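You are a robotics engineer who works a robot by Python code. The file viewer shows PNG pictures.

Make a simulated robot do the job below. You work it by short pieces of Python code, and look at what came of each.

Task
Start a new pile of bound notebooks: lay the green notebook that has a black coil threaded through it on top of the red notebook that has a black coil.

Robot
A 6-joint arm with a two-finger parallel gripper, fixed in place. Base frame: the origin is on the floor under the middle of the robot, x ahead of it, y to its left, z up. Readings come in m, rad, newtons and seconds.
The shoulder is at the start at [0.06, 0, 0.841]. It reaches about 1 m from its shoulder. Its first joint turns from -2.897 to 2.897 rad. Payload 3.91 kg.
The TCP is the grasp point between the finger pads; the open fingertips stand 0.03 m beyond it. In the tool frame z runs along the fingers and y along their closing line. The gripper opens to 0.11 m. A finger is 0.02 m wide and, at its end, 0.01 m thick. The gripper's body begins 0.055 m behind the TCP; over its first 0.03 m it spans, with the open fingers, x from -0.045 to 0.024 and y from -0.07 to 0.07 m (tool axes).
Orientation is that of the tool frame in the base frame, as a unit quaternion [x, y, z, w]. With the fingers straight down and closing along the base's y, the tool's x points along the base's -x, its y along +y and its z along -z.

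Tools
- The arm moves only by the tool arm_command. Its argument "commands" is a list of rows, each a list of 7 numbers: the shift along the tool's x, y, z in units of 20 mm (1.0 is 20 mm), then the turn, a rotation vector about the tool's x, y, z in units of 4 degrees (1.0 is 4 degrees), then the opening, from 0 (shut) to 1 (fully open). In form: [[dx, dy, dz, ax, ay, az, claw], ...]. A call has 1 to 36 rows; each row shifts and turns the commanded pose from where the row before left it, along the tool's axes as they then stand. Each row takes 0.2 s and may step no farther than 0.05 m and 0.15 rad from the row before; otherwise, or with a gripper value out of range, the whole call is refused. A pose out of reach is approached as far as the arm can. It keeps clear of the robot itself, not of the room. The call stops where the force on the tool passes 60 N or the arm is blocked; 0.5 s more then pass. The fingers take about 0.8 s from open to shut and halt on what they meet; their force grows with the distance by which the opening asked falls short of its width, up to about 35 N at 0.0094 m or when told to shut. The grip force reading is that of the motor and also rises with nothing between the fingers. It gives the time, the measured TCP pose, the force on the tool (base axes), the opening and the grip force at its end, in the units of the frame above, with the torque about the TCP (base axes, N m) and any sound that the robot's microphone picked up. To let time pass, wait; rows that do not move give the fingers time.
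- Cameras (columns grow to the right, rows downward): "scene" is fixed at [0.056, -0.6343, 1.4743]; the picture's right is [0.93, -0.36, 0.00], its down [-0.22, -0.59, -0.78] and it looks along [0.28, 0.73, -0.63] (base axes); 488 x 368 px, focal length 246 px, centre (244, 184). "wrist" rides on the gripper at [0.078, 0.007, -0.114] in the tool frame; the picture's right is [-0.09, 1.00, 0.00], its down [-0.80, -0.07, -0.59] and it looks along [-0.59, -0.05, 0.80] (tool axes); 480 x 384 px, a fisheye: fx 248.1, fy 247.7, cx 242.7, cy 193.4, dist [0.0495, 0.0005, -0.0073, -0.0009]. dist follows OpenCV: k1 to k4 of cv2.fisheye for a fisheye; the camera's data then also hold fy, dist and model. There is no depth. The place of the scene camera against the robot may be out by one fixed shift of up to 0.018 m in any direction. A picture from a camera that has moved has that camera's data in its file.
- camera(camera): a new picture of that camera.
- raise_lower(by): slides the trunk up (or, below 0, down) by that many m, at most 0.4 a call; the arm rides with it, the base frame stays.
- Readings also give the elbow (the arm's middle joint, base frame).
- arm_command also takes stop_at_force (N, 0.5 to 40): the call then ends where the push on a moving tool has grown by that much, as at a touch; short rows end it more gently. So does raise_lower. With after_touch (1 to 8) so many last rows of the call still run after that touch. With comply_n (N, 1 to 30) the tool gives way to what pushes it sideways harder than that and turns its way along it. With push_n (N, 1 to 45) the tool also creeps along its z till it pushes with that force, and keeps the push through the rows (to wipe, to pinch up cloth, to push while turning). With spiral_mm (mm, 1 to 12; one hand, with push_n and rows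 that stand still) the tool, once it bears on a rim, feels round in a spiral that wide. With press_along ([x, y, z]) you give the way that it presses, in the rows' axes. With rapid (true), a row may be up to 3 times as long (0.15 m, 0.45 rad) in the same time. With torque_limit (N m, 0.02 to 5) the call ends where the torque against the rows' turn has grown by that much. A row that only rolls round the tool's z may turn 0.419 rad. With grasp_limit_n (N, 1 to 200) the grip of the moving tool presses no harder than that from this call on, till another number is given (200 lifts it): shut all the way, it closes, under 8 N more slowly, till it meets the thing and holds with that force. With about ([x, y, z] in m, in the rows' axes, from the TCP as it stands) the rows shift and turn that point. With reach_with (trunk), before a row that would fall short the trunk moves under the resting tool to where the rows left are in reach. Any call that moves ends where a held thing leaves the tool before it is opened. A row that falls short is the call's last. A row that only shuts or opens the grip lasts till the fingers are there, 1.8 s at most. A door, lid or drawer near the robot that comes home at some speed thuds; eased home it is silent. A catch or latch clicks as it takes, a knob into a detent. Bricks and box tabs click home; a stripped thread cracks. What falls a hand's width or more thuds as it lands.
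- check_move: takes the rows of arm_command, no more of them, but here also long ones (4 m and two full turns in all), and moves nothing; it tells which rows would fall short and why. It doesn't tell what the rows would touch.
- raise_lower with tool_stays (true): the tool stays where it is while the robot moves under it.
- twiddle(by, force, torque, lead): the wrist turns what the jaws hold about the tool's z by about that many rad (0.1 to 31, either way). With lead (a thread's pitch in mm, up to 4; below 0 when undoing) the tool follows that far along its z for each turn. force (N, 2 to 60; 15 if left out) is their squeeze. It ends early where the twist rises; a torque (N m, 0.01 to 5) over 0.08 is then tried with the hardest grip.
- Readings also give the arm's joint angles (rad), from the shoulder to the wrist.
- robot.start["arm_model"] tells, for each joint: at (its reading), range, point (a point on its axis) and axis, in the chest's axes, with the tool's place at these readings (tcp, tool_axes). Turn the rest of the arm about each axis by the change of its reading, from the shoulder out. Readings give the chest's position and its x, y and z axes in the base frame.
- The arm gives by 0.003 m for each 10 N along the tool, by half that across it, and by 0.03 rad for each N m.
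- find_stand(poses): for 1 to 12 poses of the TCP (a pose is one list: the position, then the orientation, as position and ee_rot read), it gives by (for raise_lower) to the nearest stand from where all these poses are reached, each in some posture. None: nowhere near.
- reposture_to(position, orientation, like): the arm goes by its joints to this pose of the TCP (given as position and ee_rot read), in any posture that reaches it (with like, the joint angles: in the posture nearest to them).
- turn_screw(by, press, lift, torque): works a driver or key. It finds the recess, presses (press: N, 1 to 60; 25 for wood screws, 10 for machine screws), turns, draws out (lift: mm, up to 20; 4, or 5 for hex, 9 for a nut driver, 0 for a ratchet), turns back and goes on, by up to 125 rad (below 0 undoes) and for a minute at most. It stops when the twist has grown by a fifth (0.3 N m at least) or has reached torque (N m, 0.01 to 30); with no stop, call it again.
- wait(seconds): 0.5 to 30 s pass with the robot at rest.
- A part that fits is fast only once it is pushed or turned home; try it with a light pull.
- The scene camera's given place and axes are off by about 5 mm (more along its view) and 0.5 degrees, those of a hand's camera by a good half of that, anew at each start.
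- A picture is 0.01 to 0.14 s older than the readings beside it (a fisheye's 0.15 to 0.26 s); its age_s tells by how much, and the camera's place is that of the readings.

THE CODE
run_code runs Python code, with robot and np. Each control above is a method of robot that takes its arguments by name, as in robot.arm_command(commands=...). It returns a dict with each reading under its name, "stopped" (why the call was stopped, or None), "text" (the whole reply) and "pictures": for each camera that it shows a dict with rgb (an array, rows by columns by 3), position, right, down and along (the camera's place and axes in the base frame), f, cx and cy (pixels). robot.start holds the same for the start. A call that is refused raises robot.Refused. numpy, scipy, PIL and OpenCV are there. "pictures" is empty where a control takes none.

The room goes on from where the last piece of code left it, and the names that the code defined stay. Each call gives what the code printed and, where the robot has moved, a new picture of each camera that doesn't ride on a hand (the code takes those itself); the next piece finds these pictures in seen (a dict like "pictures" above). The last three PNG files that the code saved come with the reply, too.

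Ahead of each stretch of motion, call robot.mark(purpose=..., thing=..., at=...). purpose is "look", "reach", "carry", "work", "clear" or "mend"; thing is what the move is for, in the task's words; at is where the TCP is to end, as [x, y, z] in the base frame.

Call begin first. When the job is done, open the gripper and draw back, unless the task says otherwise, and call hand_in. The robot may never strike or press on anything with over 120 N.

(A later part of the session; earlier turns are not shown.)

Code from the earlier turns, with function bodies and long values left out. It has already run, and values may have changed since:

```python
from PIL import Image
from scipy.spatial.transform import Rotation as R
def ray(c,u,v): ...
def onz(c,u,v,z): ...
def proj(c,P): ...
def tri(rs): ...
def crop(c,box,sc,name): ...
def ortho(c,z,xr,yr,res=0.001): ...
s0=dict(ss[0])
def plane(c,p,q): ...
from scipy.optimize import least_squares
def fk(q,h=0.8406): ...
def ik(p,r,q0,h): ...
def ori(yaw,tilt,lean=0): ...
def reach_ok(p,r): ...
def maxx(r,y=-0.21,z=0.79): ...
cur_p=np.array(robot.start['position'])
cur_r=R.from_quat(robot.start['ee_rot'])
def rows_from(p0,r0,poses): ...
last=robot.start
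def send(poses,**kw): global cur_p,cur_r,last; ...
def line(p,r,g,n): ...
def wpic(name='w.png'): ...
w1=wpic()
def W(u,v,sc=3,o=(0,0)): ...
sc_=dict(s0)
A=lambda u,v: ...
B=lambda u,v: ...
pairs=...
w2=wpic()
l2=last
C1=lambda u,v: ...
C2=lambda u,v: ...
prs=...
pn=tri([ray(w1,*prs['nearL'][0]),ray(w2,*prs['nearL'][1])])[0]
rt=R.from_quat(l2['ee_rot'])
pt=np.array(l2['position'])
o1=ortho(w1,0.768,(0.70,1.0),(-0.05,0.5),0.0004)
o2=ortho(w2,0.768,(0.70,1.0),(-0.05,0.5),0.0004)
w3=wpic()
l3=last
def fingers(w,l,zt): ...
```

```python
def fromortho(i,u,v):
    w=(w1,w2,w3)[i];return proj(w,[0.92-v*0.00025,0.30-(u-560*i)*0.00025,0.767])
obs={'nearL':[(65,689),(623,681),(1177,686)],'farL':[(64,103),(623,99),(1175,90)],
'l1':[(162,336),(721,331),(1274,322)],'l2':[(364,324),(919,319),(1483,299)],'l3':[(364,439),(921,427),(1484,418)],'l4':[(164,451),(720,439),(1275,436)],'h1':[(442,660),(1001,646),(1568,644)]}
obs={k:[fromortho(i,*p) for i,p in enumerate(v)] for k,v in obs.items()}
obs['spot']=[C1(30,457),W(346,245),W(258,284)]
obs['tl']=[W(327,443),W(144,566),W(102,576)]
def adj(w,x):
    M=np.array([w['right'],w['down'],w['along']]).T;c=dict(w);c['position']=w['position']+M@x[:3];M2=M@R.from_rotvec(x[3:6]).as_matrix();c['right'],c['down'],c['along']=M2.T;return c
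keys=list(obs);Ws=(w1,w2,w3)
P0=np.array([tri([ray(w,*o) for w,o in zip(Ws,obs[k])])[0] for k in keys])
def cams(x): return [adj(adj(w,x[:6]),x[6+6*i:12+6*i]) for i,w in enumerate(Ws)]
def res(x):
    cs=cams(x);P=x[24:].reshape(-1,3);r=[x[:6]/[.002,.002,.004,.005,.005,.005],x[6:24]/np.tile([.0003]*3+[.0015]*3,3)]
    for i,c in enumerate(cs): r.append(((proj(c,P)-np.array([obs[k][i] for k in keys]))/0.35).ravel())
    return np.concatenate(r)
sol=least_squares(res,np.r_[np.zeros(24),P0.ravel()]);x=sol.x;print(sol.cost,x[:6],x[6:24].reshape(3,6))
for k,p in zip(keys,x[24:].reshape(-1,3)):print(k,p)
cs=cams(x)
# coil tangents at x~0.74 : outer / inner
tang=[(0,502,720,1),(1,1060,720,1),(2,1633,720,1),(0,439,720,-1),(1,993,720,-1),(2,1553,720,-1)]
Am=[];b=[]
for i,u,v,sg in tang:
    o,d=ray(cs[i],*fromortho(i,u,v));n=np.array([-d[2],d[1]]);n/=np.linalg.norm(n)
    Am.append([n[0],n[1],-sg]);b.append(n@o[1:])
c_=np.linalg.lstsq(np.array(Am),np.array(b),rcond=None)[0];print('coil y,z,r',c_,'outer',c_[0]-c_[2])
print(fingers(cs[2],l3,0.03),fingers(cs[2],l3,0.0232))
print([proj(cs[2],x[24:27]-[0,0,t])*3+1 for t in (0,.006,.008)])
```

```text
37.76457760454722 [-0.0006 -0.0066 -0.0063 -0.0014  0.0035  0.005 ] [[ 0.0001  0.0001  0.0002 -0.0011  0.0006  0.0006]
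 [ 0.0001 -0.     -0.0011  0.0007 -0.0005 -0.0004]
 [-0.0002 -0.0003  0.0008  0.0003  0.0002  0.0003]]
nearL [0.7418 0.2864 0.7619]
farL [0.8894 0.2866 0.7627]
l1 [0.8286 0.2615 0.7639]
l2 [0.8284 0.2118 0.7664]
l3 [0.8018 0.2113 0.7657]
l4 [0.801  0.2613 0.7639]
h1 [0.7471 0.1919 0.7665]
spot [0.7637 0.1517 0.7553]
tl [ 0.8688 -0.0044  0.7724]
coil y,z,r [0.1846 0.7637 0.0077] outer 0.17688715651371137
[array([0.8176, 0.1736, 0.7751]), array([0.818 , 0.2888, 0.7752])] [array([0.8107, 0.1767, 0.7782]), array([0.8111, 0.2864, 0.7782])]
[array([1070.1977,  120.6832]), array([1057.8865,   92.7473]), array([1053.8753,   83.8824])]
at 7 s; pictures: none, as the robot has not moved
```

```python
obs_all=dict(obs)
obs={k:v for k,v in obs_all.items() if k not in('l1','l2','l3','l4','h1')}
obs['lc']=[fromortho(0,263.5,387.5),fromortho(1,820.2,379),fromortho(2,1379,368.7)]
keys=list(obs)
P0=np.array([tri([ray(w,*o) for w,o in zip(Ws,obs[k])])[0] for k in keys])
sol=least_squares(res,np.r_[np.zeros(24),P0.ravel()]);x=sol.x;print(sol.cost,x[:6],x[6:24].reshape(3,6));print(sol.fun[24:].reshape(3,-1)*.35)
for k,p in zip(keys,x[24:].reshape(-1,3)):print(k,p)
cs=cams(x)
Am=[];b=[]
for i,u,v,sg in tang:
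    o,d=ray(cs[i],*fromortho(i,u,v));n=np.array([-d[2],d[1]]);n/=np.linalg.norm(n)
    Am.append([n[0],n[1],-sg]);b.append(n@o[1:])
c_=np.linalg.lstsq(np.array(Am),np.array(b),rcond=None)[0];print('coil y,z,r',c_,'outer',c_[0]-c_[2])
print(fingers(cs[2],l3,0.03),fingers(cs[2],l3,0.0232))
def spic():
    ss=[robot.camera(camera='scene')['pictures']['scene'] for i in range(8)]
    s=dict(ss[0]); s['rgb']=np.mean([x['rgb'] for x in ss],0).astype(np.uint8);return s
s3=spic();crop(s3,(275,105,350,175),16,'a.png')
for y in(-.06,.06): print((proj(sc_,np.array(l3['position'])+R.from_quat(l3['ee_rot']).apply([0,y,0.03]))-[275,105]+.5)*16)
```

```text
24.371329594604937 [-0.0005 -0.0057 -0.0056  0.0005  0.0033  0.0055] [[ 0.0001  0.0001  0.0002 -0.0011  0.0006  0.0007]
 [ 0.0001  0.     -0.0009  0.0009 -0.0008 -0.0006]
 [-0.0002 -0.0002  0.0007  0.0002  0.0005  0.0004]]
[[-0.0537  0.126  -0.171  -0.0751  0.4377  0.2134  0.0484 -0.1625 -0.1214
   0.0841]
 [ 0.3956 -0.2324  0.5224  0.0574 -0.5838  0.0415 -0.572   0.1368  0.1023
  -0.0715]
 [-0.2926  0.102  -0.3817 -0.0224  0.2696 -0.157   0.5138 -0.089  -0.0305
   0.0224]]
nearL [0.7424 0.2863 0.7627]
farL [0.8887 0.2863 0.7636]
spot [0.7641 0.152  0.756 ]
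tl [ 0.869  -0.0039  0.7727]
lc [0.8146 0.2362 0.7661]
coil y,z,r [0.1848 0.7645 0.0077] outer 0.17710202230030656
[array([0.8182, 0.1737, 0.7756]), array([0.8187, 0.2888, 0.7757])] [array([0.8113, 0.1768, 0.7787]), array([0.8118, 0.2864, 0.7788])]
[879.3865 888.7651]
[661.8657 704.3705]
at 7 s; pictures: a.png
```

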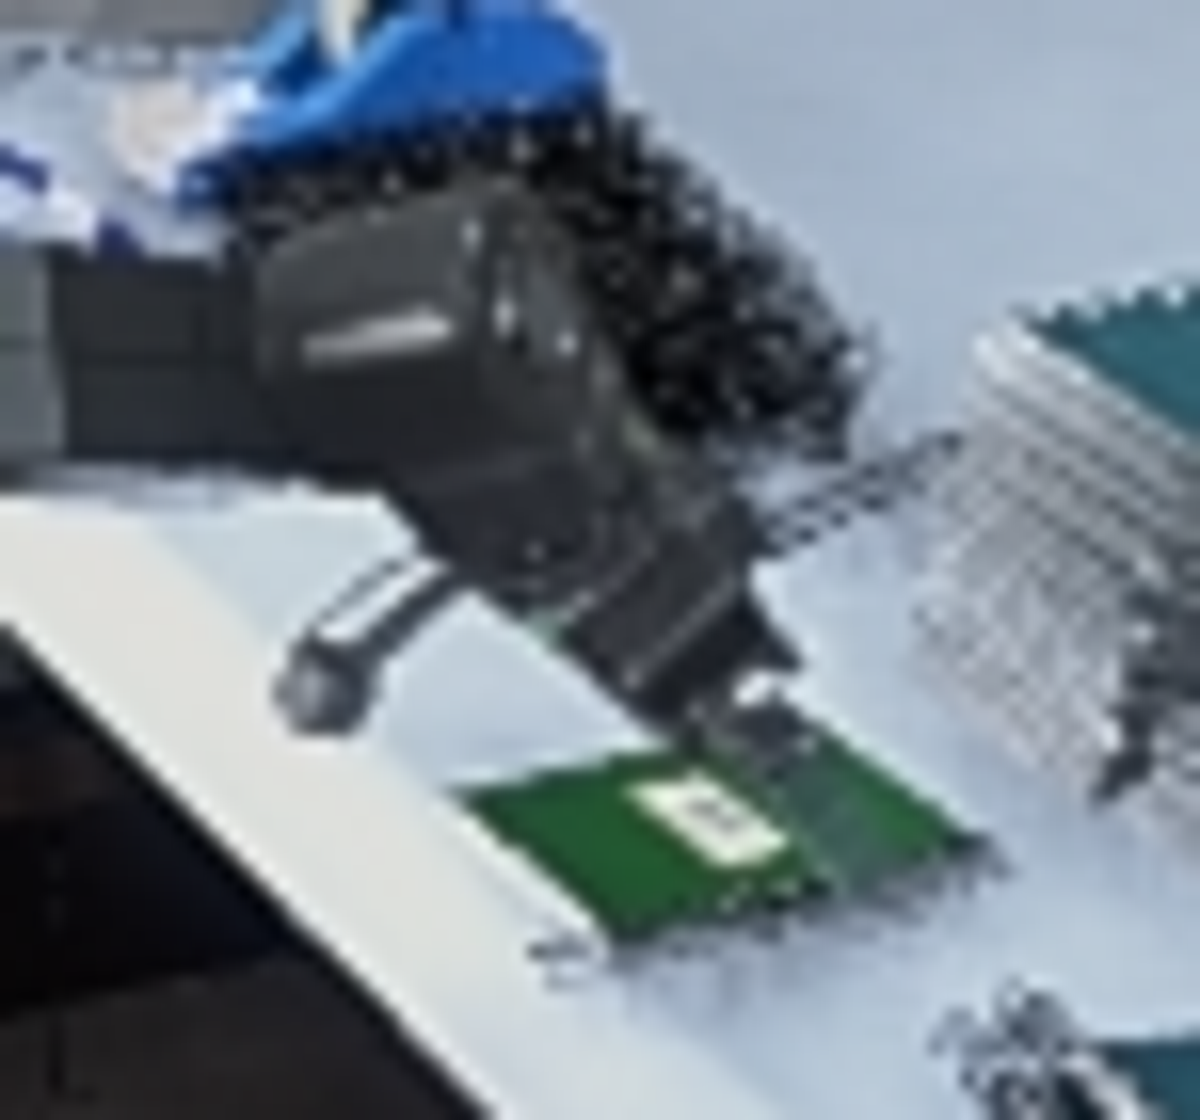

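```python
def cams2(x):
    cs=cams(x)
    for c in cs: c['f']=c['f']*(1+x[-3]);c['fy']=c['fy']*(1+x[-3]);c['cx']=c['cx']+x[-2];c['cy']=c['cy']+x[-1]
    return cs
r3=R.from_quat(l3['ee_rot']);p3=np.array(l3['position'])
F=p3+r3.apply([[.01,-.0549,.03],[-.01,-.0549,.03],[.01,.0549,.03],[-.01,.0549,.03]]);Fo=np.array([C2(*uv) for uv in [(150,706),(195,850),(1184,622),(1170,775)]])
for usef,sf in ((0,0.03),(1,0.03),(1,1e-4)):
  def res2(x):
    cs=cams2(x);P=x[24:-3].reshape(-1,3);r=[x[:6]/[.002,.002,.004,.005,.005,.005],x[6:24]/np.tile([.0005]*3+[.002]*3,3),x[-3:]/[sf,1,1]]
    for i,c in enumerate(cs): r.append(((proj(c,P)-np.array([obs[k][i] for k in keys]))/0.35).ravel())
    r.append(usef*(proj(cs[2],F)-Fo).ravel()/0.7)
    return np.concatenate(r)
  sol=least_squares(res2,np.r_[np.zeros(24),P0.ravel(),0,0,0],x_scale='jac');x=sol.x;print('---',usef,sf,sol.cost,x[:6],x[-3:],x[6:24].reshape(3,6))
  for k,p in zip(keys,x[24:-3].reshape(-1,3)):print(k,p)
  cs=cams2(x);Am=[];b=[]
  for i,u,v,sg in tang:
    o,d=ray(cs[i],*fromortho(i,u,v));n=np.array([-d[2],d[1]]);n/=np.linalg.norm(n)
    Am.append([n[0],n[1],-sg]);b.append(n@o[1:])
  c_=np.linalg.lstsq(np.array(Am),np.array(b),rcond=None)[0];print('coil y,z,r',c_,'outer',c_[0]-c_[2])
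  print(fingers(cs[2],l3,0.03))
```

```text
--- 0 0.03 14.859029313056764 [-0.0003 -0.0032 -0.004   0.0012  0.002   0.0032] [ 0.0063 -0.3973  0.2815] [[ 0.0002  0.0001  0.0003 -0.0008  0.0007  0.0007]
 [ 0.0001  0.0002 -0.0015  0.0006 -0.0009 -0.0008]
 [-0.0003 -0.0004  0.0011  0.0004  0.0006  0.0006]]
nearL [0.7448 0.2858 0.7645]
farL [0.8911 0.2859 0.7649]
spot [0.7669 0.1521 0.7579]
tl [ 0.8721 -0.0026  0.7744]
lc [0.8172 0.236  0.7676]
coil y,z,r [0.1848 0.7664 0.0077] outer 0.1771428163243145
[array([0.8204, 0.1741, 0.7774]), array([0.8207, 0.2881, 0.7774])]
--- 1 0.03 20.41682175791757 [ 0.001  -0.0018  0.0016  0.0002  0.003   0.0021] [ 0.0149 -0.5471  0.148 ] [[ 0.0001 -0.0001  0.0003 -0.0001  0.0009  0.0003]
 [ 0.0002  0.0005 -0.0016 -0.0004 -0.001  -0.001 ]
 [-0.0003 -0.0006  0.0014  0.0005  0.0006  0.0011]]
nearL [0.7511 0.2862 0.7653]
farL [0.8961 0.2865 0.7657]
spot [0.7735 0.1541 0.7587]
tl [0.8791 0.0013 0.7748]
lc [0.8229 0.2372 0.7684]
coil y,z,r [0.1863 0.7671 0.0076] outer 0.17875792632014537
[array([0.823 , 0.1774, 0.7796]), array([0.8232, 0.2876, 0.7794])]
--- 1 0.0001 21.801717752365136 [ 0.001  -0.0022  0.004  -0.0025  0.003   0.0025] [ 0.     -0.5581 -0.2654] [[ 0.0001  0.0001  0.0004 -0.0009  0.0005  0.0007]
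 [ 0.0002  0.0006 -0.0016 -0.0003 -0.0009 -0.0008]
 [-0.0003 -0.0008  0.0013  0.0008  0.0009  0.0006]]
nearL [0.7523 0.2866 0.7641]
farL [0.8986 0.2872 0.7651]
spot [0.7745 0.1532 0.7576]
tl [ 0.8794 -0.0017  0.775 ]
lc [0.8246 0.2371 0.7676]
coil y,z,r [0.1857 0.7658 0.0077] outer 0.17808535885218096
[array([0.823 , 0.1774, 0.7796]), array([0.8231, 0.2876, 0.7794])]
at 7 s; pictures: none, as the robot has not moved
```

```python
xcal=x.copy()
zs=[0.803,0.799,0.796,0.794,0.7925,0.791,0.7895,0.7885,0.7875,0.7865]
send([([0.809,0.2329,z],ori(0,40),1) for z in zs],stop_at_force=3)
w4=wpic();l4=last
crop(w4,(130,100,360,200),6,'b.png')
```

```text
t: 8.9
position: [0.8102, 0.2331, 0.796]
ee_rot: [0.001, 0.941, 0.0, 0.339]
wrist_force: [-0.5, 0.6, 0.9]
ft_torque: [0.03, -0.03, 0.01]
gripper_width: 0.1098
grasp_force: 0.0
joint angles: [-0.443, 0.998, 0.0, 0.986, -0.529, 0.576, 0.806]
elbow: [0.3641, 0.1435, 1.1137]
joints allow a turn about the tool's z of: [2.094, -3.84]
trunk travel left (down, up): [-0.256, 0.284]
chest position: [0.0007, 0.0015, 0.8407]
chest axes: [[1.0, 0.0, -0.0017], [0.0, 1.0, -0.001], [0.0017, 0.001, 1.0]]
stopped in row 6: the force on the tool changed by as much as was asked; the commanded pose now lies on the row's line, as far along as the tool got
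at 9 s; pictures: scene, w.png, b.png
```

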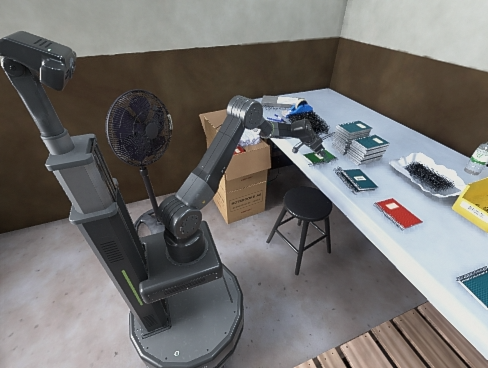

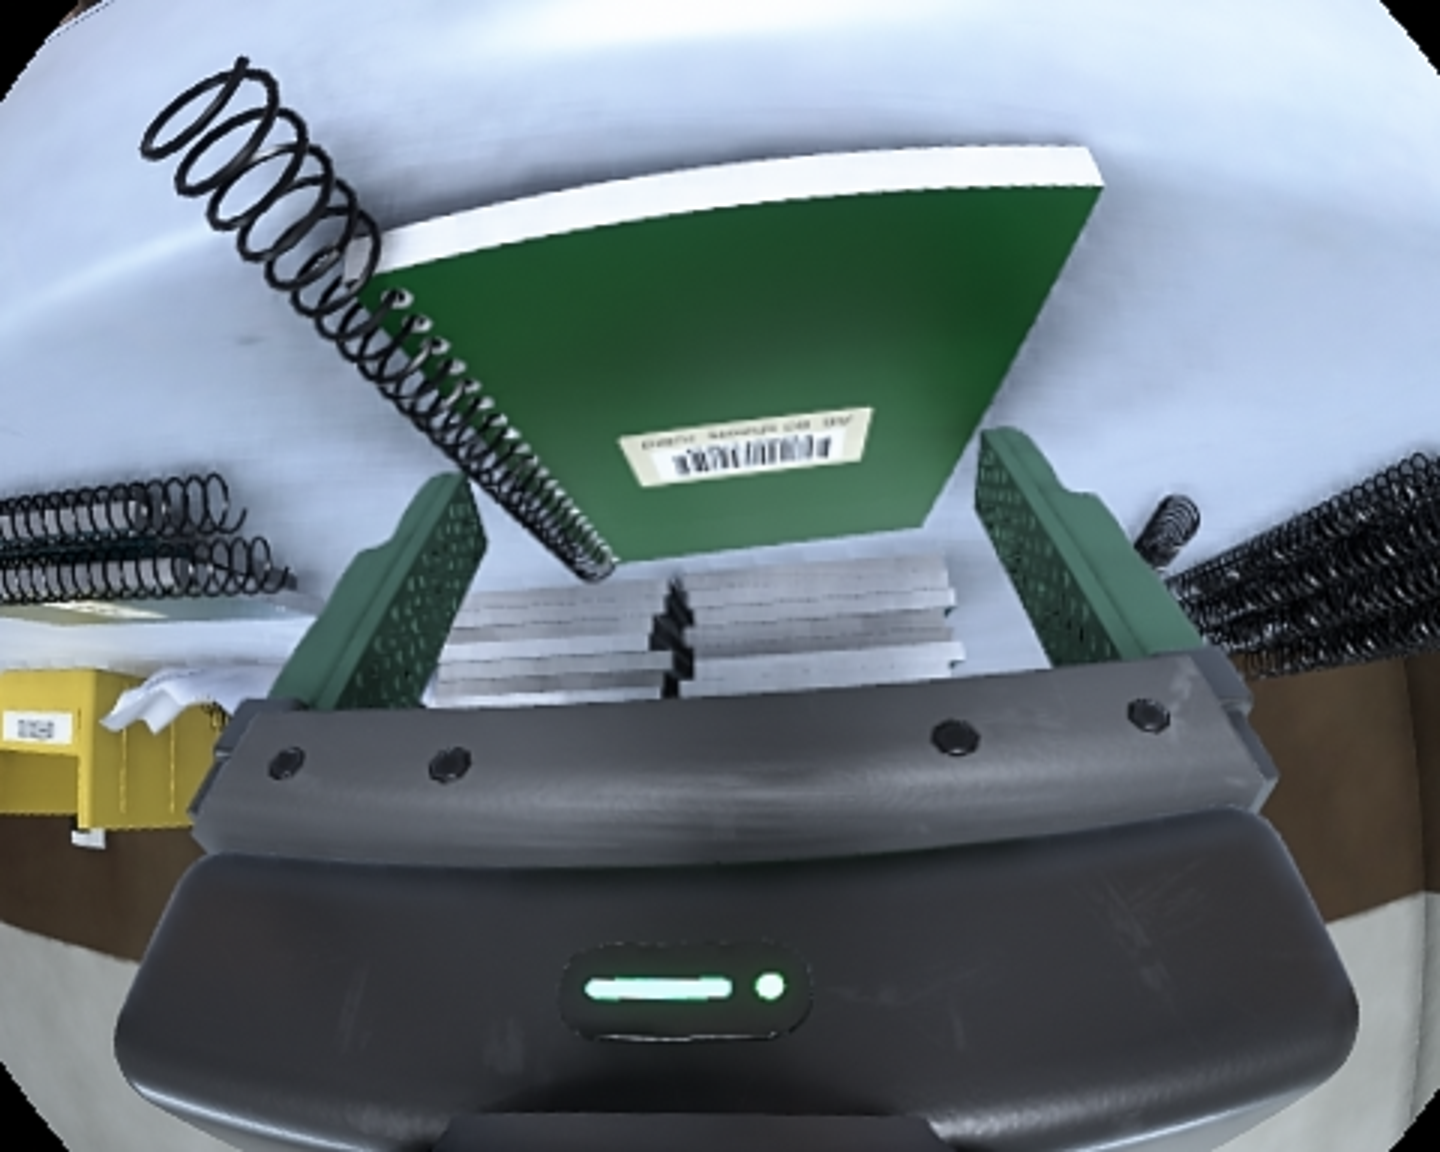

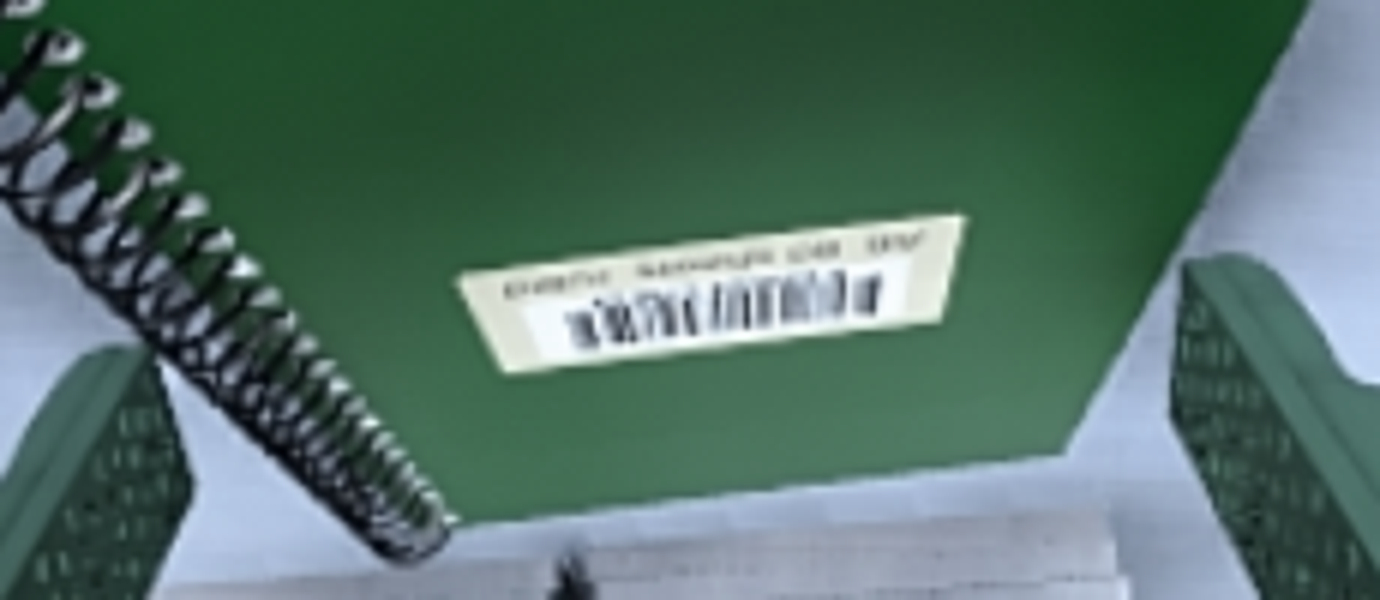

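```python
print(robot.wait(seconds=0.8)['text'])
def cal(w):
    c=adj(w,xcal[:6]);c['cx']+=xcal[-2];c['cy']+=xcal[-1];return c
Image.fromarray(np.hstack([ortho(cal(w),0.7645,(0.72,0.92),(0.14,0.30),0.00025) for w in (w3,w4)])).save('a.png')
print(fingers(cal(w4),l4,0.03))
a=Image.fromarray(w4['rgb']).crop((135,135,175,180)).resize((640,720),Image.BICUBIC);b=Image.fromarray(w4['rgb']).crop((305,125,345,170)).resize((640,720),Image.BICUBIC)
Image.fromarray(np.hstack([a,b])).save('b.png')
```

```text
t: 9.7
position: [0.8102, 0.2331, 0.7961]
ee_rot: [0.001, 0.941, -0.001, 0.339]
wrist_force: [1.2, 0.4, 1.2]
mean force: [-0.4, 0.33, 0.86]
ft_torque: [0.03, 0.0, 0.03]
gripper_width: 0.1098
grasp_force: 0.0
joint angles: [-0.443, 0.998, 0.0, 0.986, -0.529, 0.578, 0.806]
elbow: [0.3641, 0.1435, 1.1137]
trunk travel left (down, up): [-0.256, 0.284]
chest position: [0.0007, 0.0015, 0.8408]
chest axes: [[1.0, 0.0, -0.0017], [0.0, 1.0, -0.001], [0.0017, 0.001, 1.0]]
[array([0.8226, 0.1762, 0.7674]), array([0.8228, 0.2876, 0.7675])]
at 10 s; pictures: scene, a.png, b.png
```

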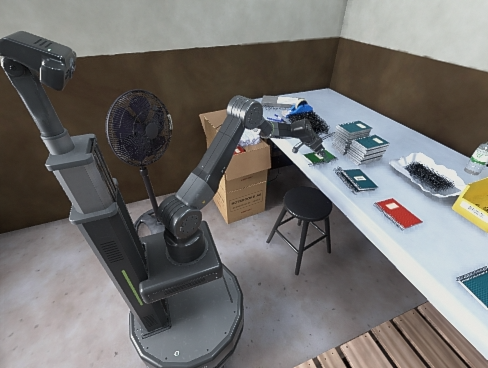

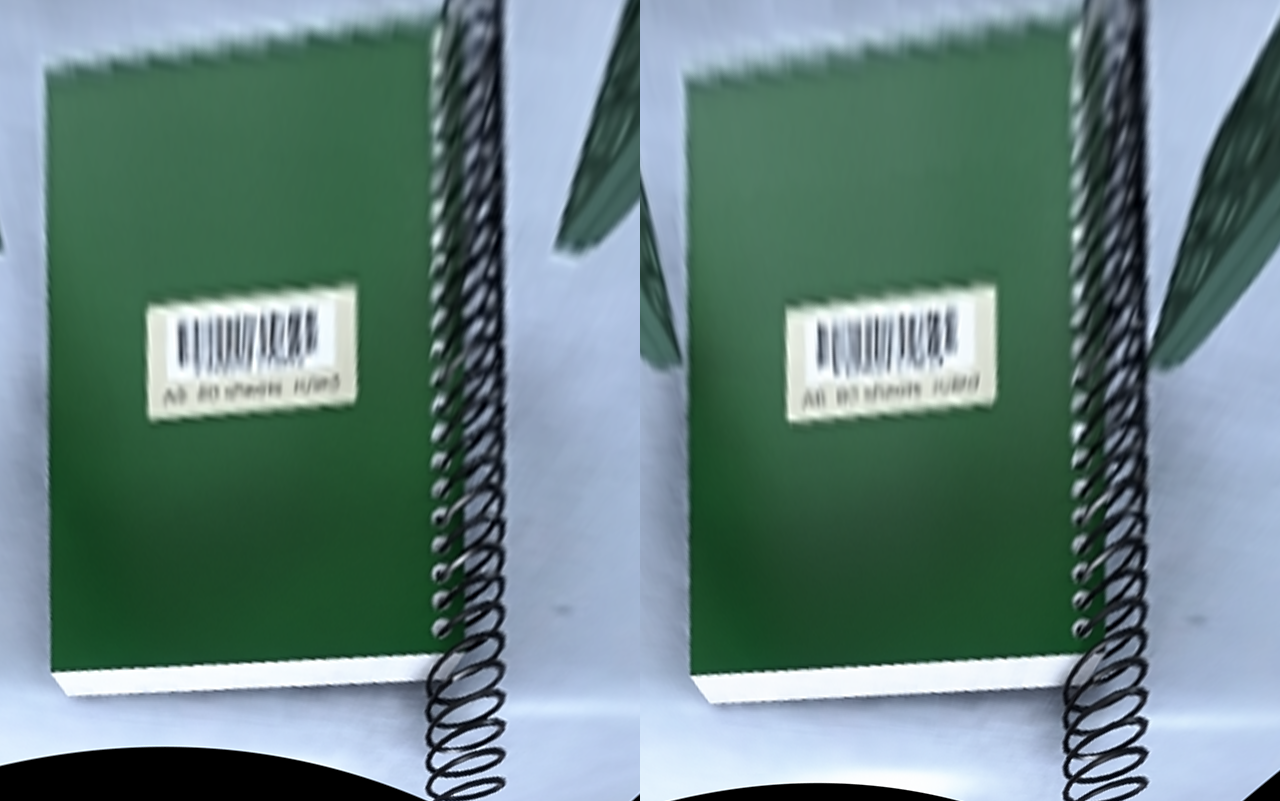

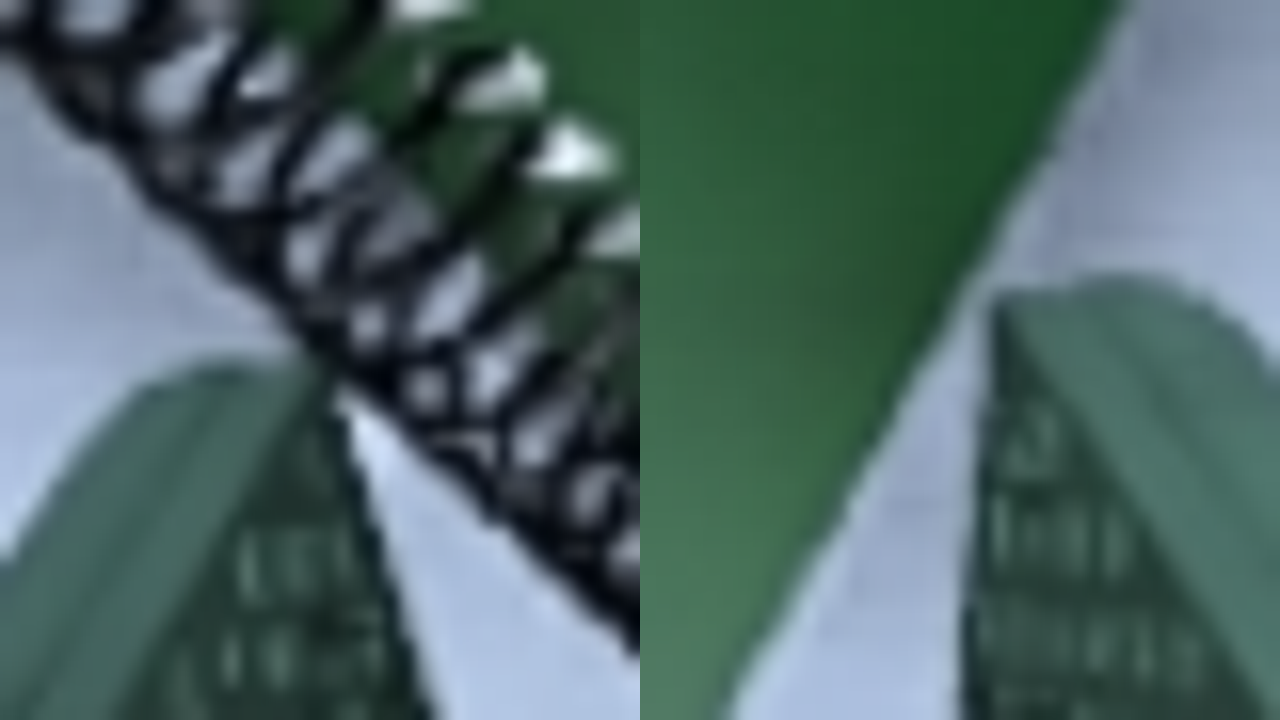

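```python
def step(d,g=1,n=1,hold=0,**kw):
    return send([(cur_p+np.array(d)*(i+1)/n,cur_r,g) for i in range(n)]+[(cur_p+np.array(d),cur_r,g)]*hold,**kw)
step([0,0,-0.0012],hold=2)
def tips(w):
    a=Image.fromarray(w['rgb']).crop((135,135,175,180)).resize((640,720),Image.BICUBIC);b=Image.fromarray(w['rgb']).crop((305,125,345,170)).resize((640,720),Image.BICUBIC)
    Image.fromarray(np.hstack([a,b])).save('b.png')
w5=wpic();tips(w5)
```

```text
t: 10.3
position: [0.8099, 0.2331, 0.7958]
ee_rot: [0.001, 0.94, 0.0, 0.341]
wrist_force: [0.5, -0.6, 2.3]
mean force: [0.73, -0.07, 2.24]
ft_torque: [0.14, -0.04, -0.05]
gripper_width: 0.1098
grasp_force: 0.1
joint angles: [-0.443, 0.998, 0.0, 0.99, -0.534, 0.572, 0.813]
elbow: [0.3641, 0.1435, 1.1137]
joints allow a turn about the tool's z of: [2.094, -3.84]
trunk travel left (down, up): [-0.256, 0.284]
chest position: [0.0007, 0.0014, 0.8408]
chest axes: [[1.0, -0.0001, -0.0016], [0.0001, 1.0, -0.0009], [0.0016, 0.0009, 1.0]]
at 10 s; pictures: scene, w.png, b.png
```

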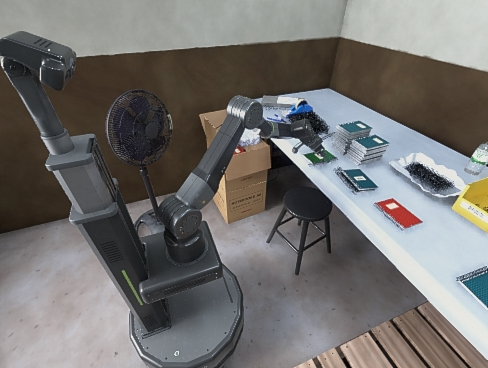

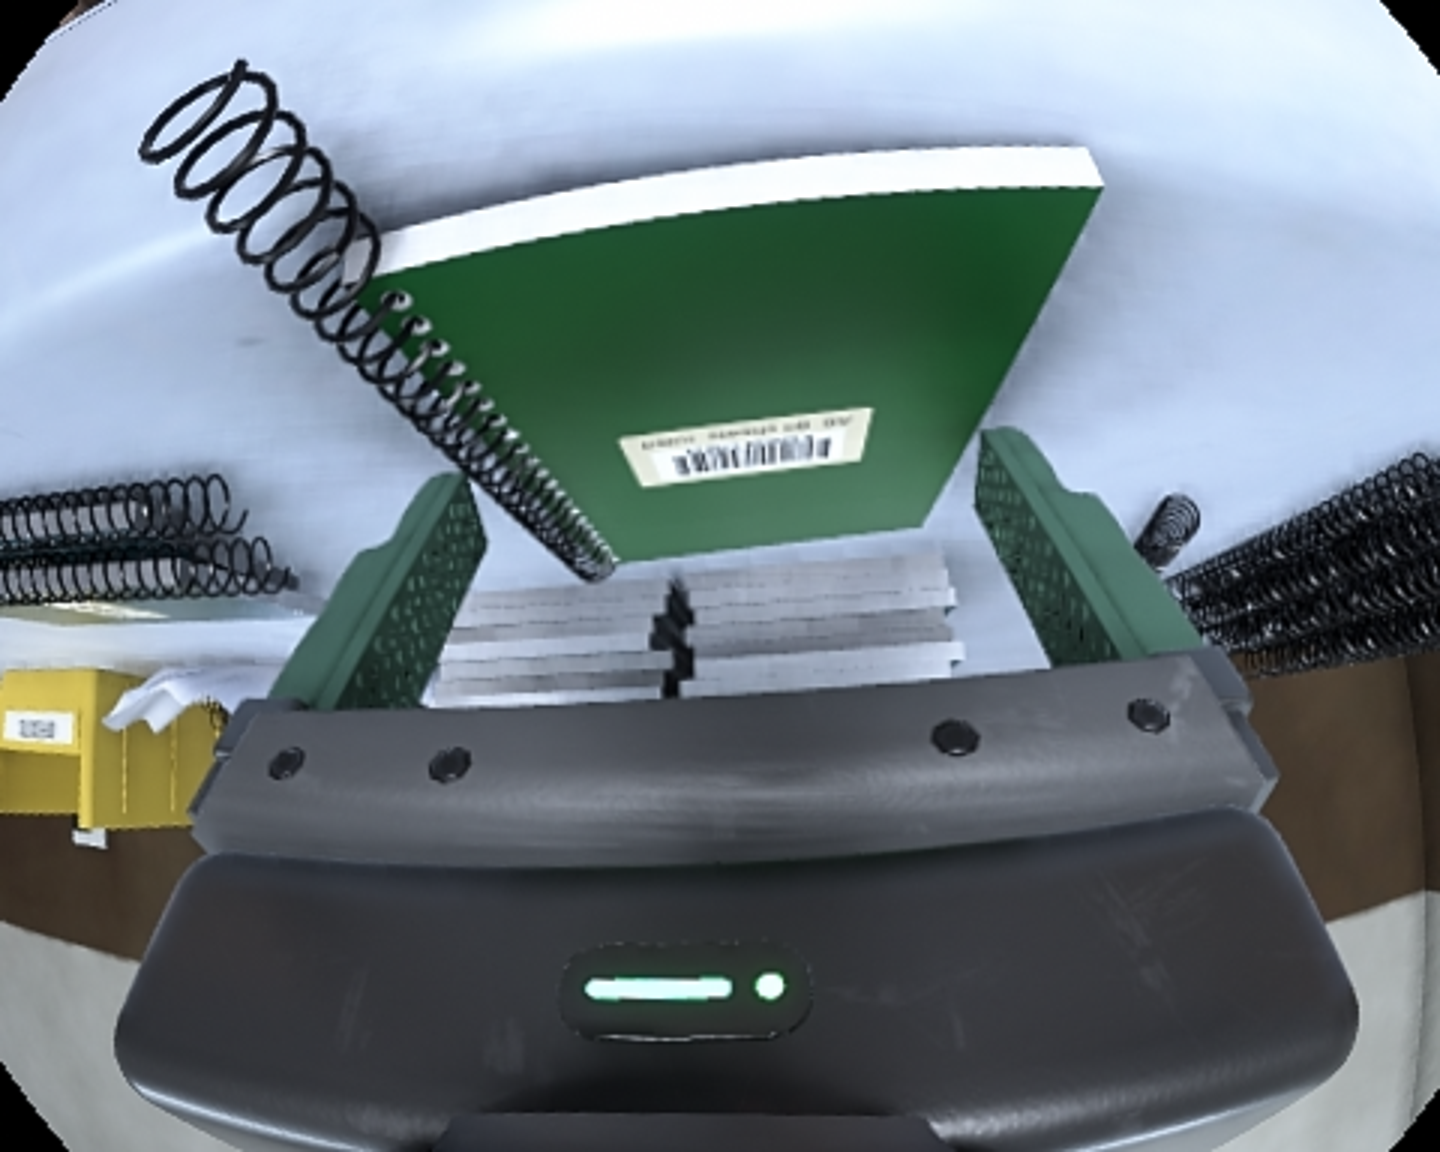

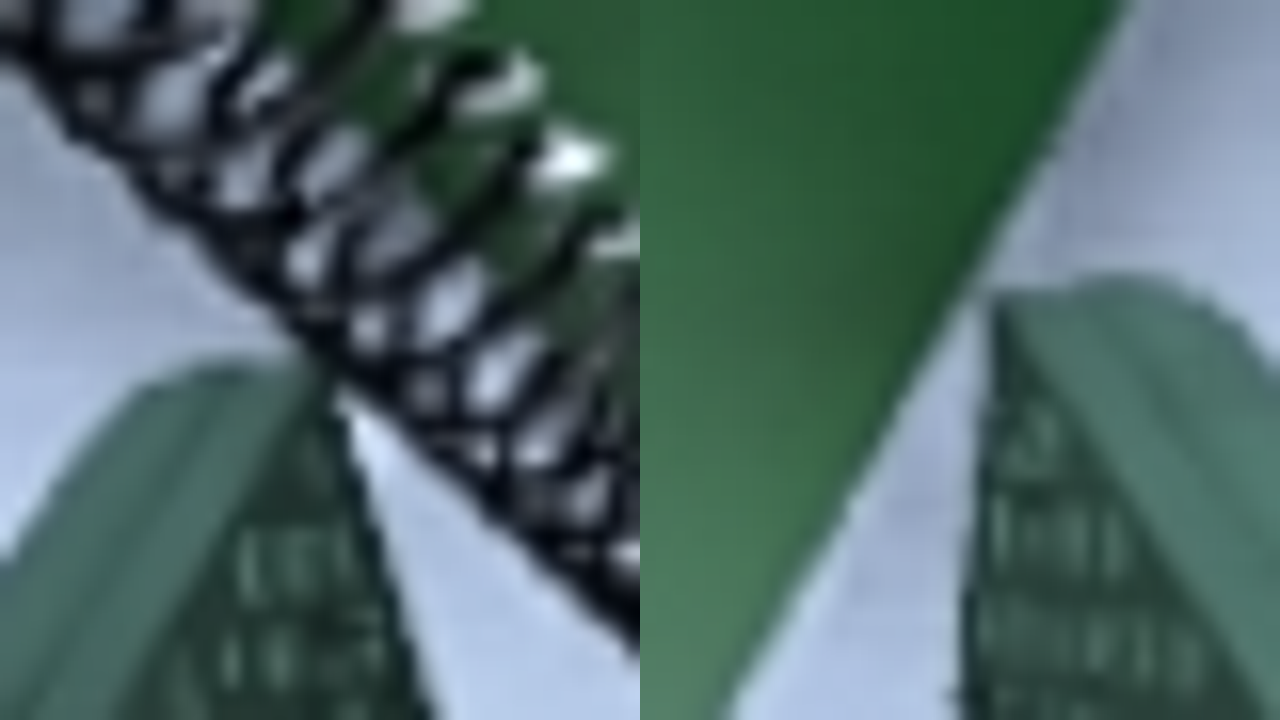

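```python
robot.mark(purpose='mend',thing='green notebook with a black coil',at=[0.810,0.235,0.788])
b=cur_p.copy()
send([(b+[0,0.0003,0.002],cur_r,1),(b+[0,0.0018,0.0022],cur_r,1),(b+[0,0.0018,0.001],cur_r,1)]+[(b+[0,0.0018,-d],cur_r,1) for d in (0,.001,.002,.003,.004,.005,.006,.0065)],stop_at_force=3)
w6=wpic();tips(w6);l6=last
Image.fromarray(np.hstack([ortho(cal(w),0.7645,(0.72,0.92),(0.14,0.30),0.00025) for w in (w4,w6)])).save('a.png')
```

```text
t: 12.7
position: [0.8107, 0.2336, 0.7899]
ee_rot: [-0.001, 0.94, 0.0, 0.34]
wrist_force: [-1.5, -0.5, 2.3]
ft_torque: [0.11, 0.02, 0.12]
gripper_width: 0.1098
grasp_force: 0.0
joint angles: [-0.445, 1.007, 0.0, 0.99, -0.543, 0.565, 0.822]
elbow: [0.3636, 0.1449, 1.1132]
joints allow a turn about the tool's z of: [2.094, -3.84]
trunk travel left (down, up): [-0.256, 0.284]
chest position: [0.0006, 0.0015, 0.8408]
chest axes: [[1.0, 0.0, -0.0016], [0.0, 1.0, -0.0009], [0.0016, 0.0009, 1.0]]
at 13 s; pictures: scene, w.png, b.png, a.png
```

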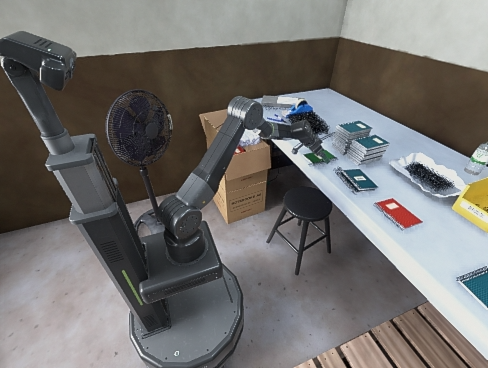

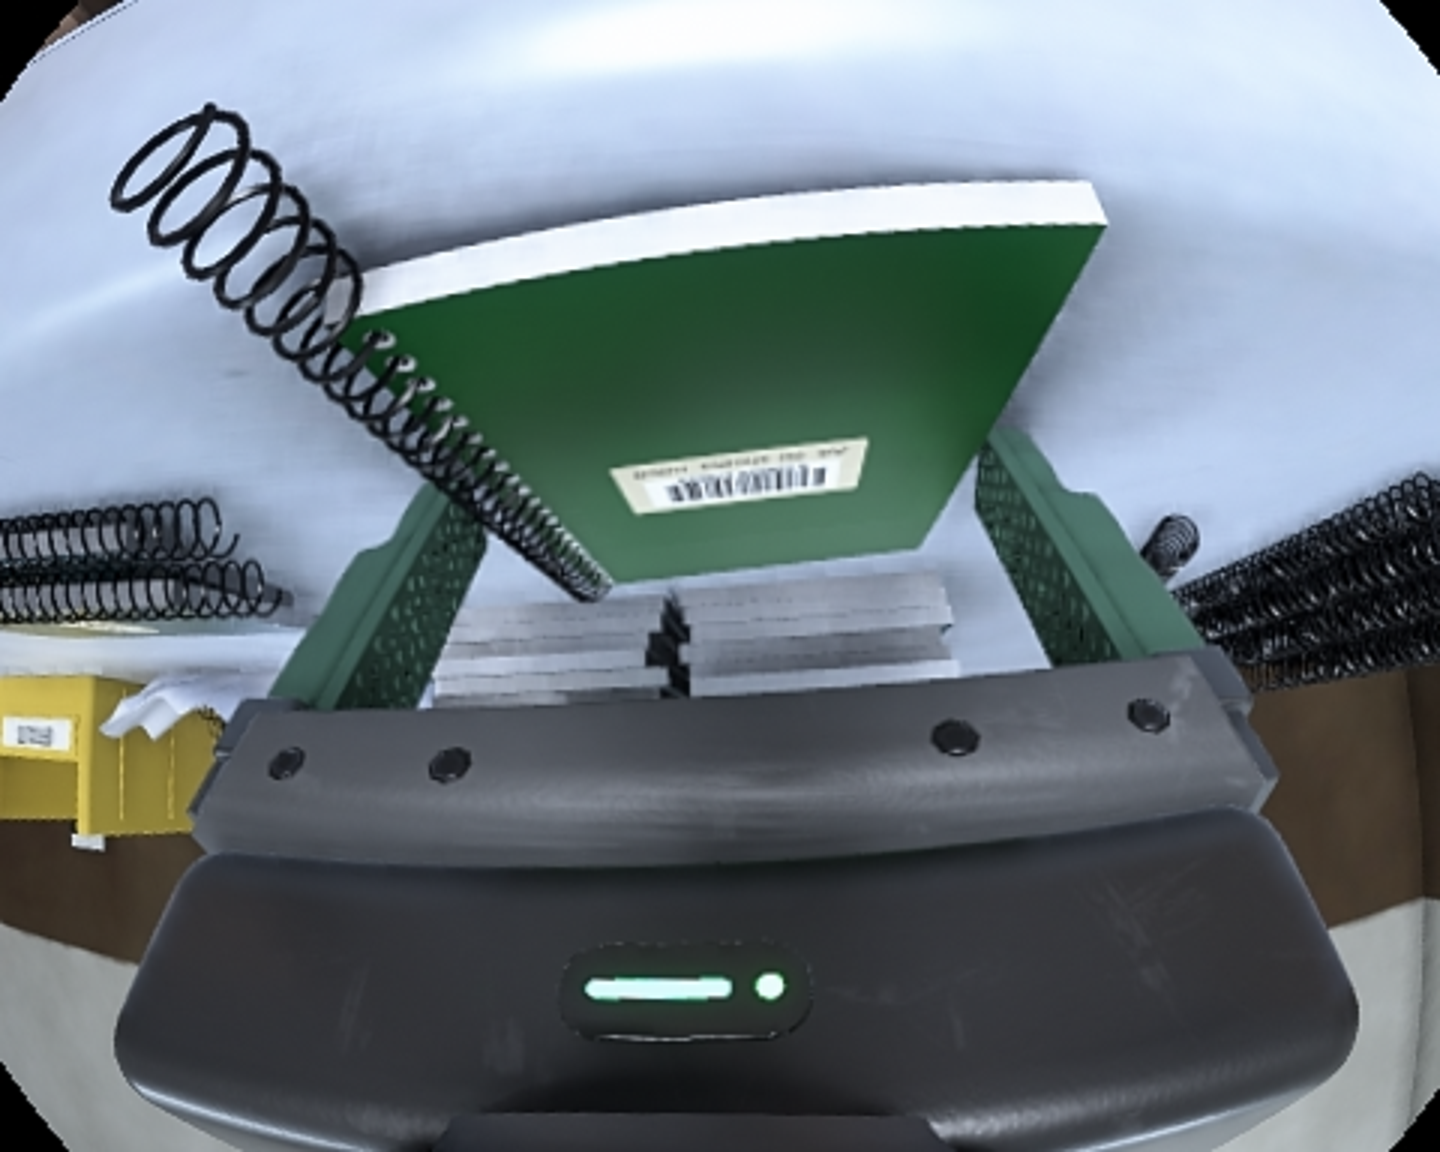

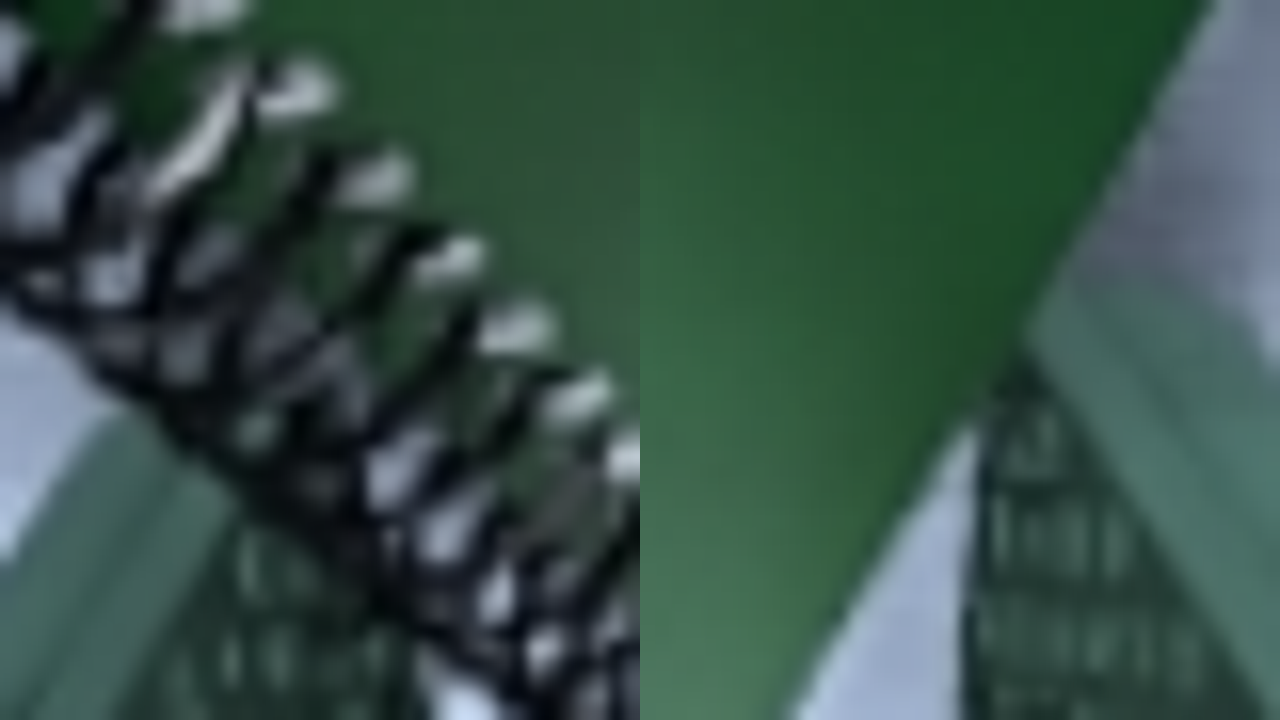

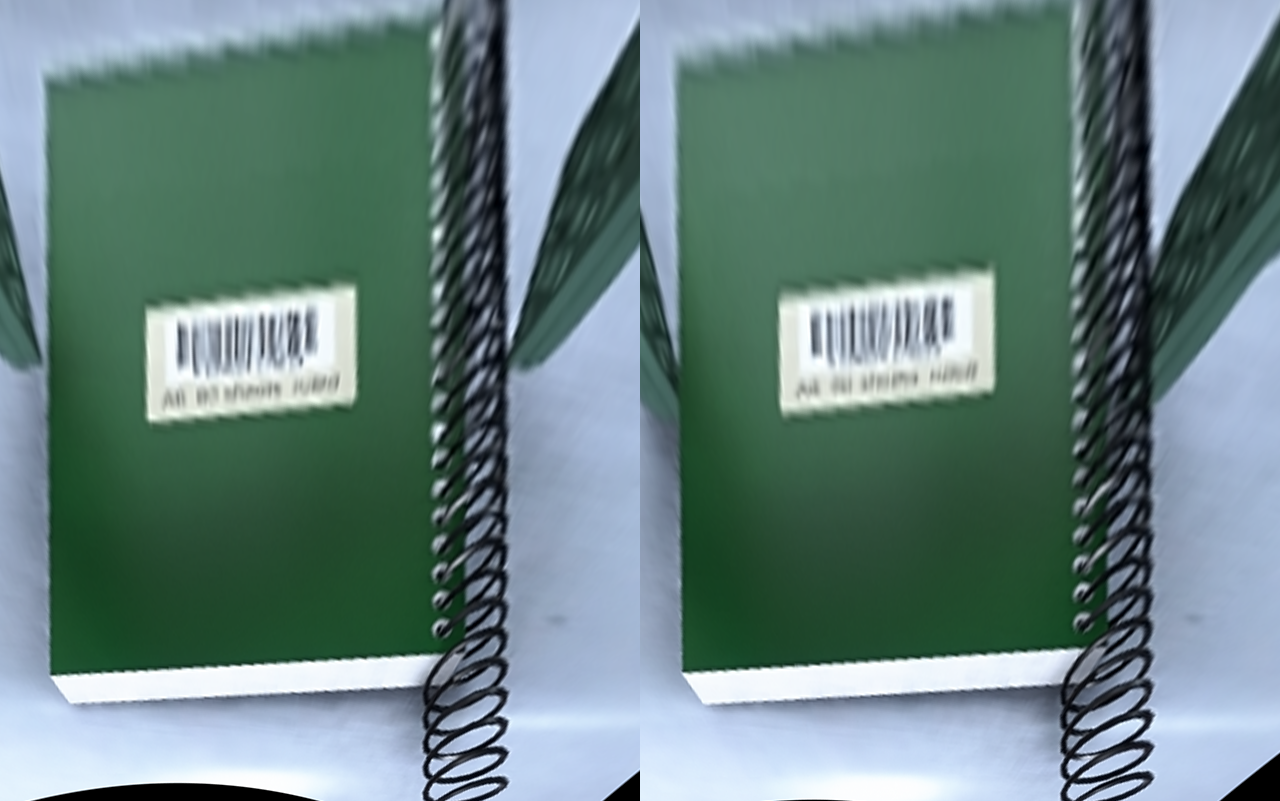

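```python
robot.mark(purpose='reach',thing='green notebook with a black coil',at=[0.8107,0.234,0.790])
step([0,0,0.0006],g=0,hold=1,grasp_limit_n=15)
w7=wpic();l7=last
# scene camera calibration from known points
kp=[([0.7523,0.2866,0.7650],A(112,272)),([0.8986,0.2872,0.7655],A(425,203)),([0.8246,0.2371,0.768],A(338,296)),([0.8794,-0.0017,0.7755],A(908,606)),([0.2997,0.1361,1.0185],(229.3,140.7)),([0.2997,0.2561,1.0185],(219.8,126.9))]
def rs(x):
    c=adj(s0,x);r=[x/[.012,.012,.014,.009,.009,.009]]+[(proj(c,P)-uv)/0.4 for P,uv in kp]
    for k in ('r farL','r farR','r label','teal farR'): r.append([2*tri([ray(c,*pairs[k][0]),ray(cal(w1),*pairs[k][1])])[1][0]/0.002])
    return np.concatenate(r)
so=least_squares(rs,np.zeros(6));print(so.x,so.cost);xs=so.x;sC=adj(s0,xs)
for k in ('r farL','r farR','r label'): print(k,tri([ray(sC,*pairs[k][0]),ray(cal(w1),*pairs[k][1])]),onz(sC,*pairs[k][0],0.767),onz(cal(w1),*pairs[k][1],0.767))
Image.fromarray(np.vstack([ortho(c,0.768,(0.78,0.96),(-0.33,0.15),0.0004) for c in (sC,cal(w1))])).save('a.png')
```

```text
t: 18.1
position: [0.8108, 0.2335, 0.7898]
ee_rot: [-0.001, 0.94, 0.0, 0.342]
wrist_force: [1.0, -0.4, 0.7]
ft_torque: [0.03, -0.01, -0.03]
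gripper_width: 0.1063
grasp_force: 13.0
joint angles: [-0.445, 1.007, 0.0, 0.995, -0.548, 0.559, 0.827]
elbow: [0.3636, 0.1449, 1.1132]
joints allow a turn about the tool's z of: [2.094, -3.84]
trunk travel left (down, up): [-0.256, 0.284]
chest position: [0.0008, 0.0015, 0.8408]
chest axes: [[1.0, 0.0, -0.0018], [0.0, 1.0, -0.0009], [0.0018, 0.0009, 1.0]]
[ 0.0018  0.0088 -0.0112 -0.003   0.0066  0.0086] 3.357027461744471
r farL (array([ 0.9258, -0.1519,  0.7632]), [np.float64(0.0005903182496185983), np.float64(0.0005903182496183811)]) [ 0.9221 -0.1542  0.767 ] [ 0.9195 -0.1453  0.767 ]
r farR (array([ 0.9254, -0.2978,  0.7646]), [np.float64(0.0003892535968061931), np.float64(0.00038925359680630077)]) [ 0.923  -0.2988  0.767 ] [ 0.9213 -0.2919  0.767 ]
r label (array([ 0.8826, -0.1902,  0.7662]), [np.float64(5.176855211369323e-05), np.float64(5.176855211389275e-05)]) [ 0.8818 -0.1907  0.767 ] [ 0.8815 -0.1888  0.767 ]
at 18 s; pictures: scene, w.png, a.png
```

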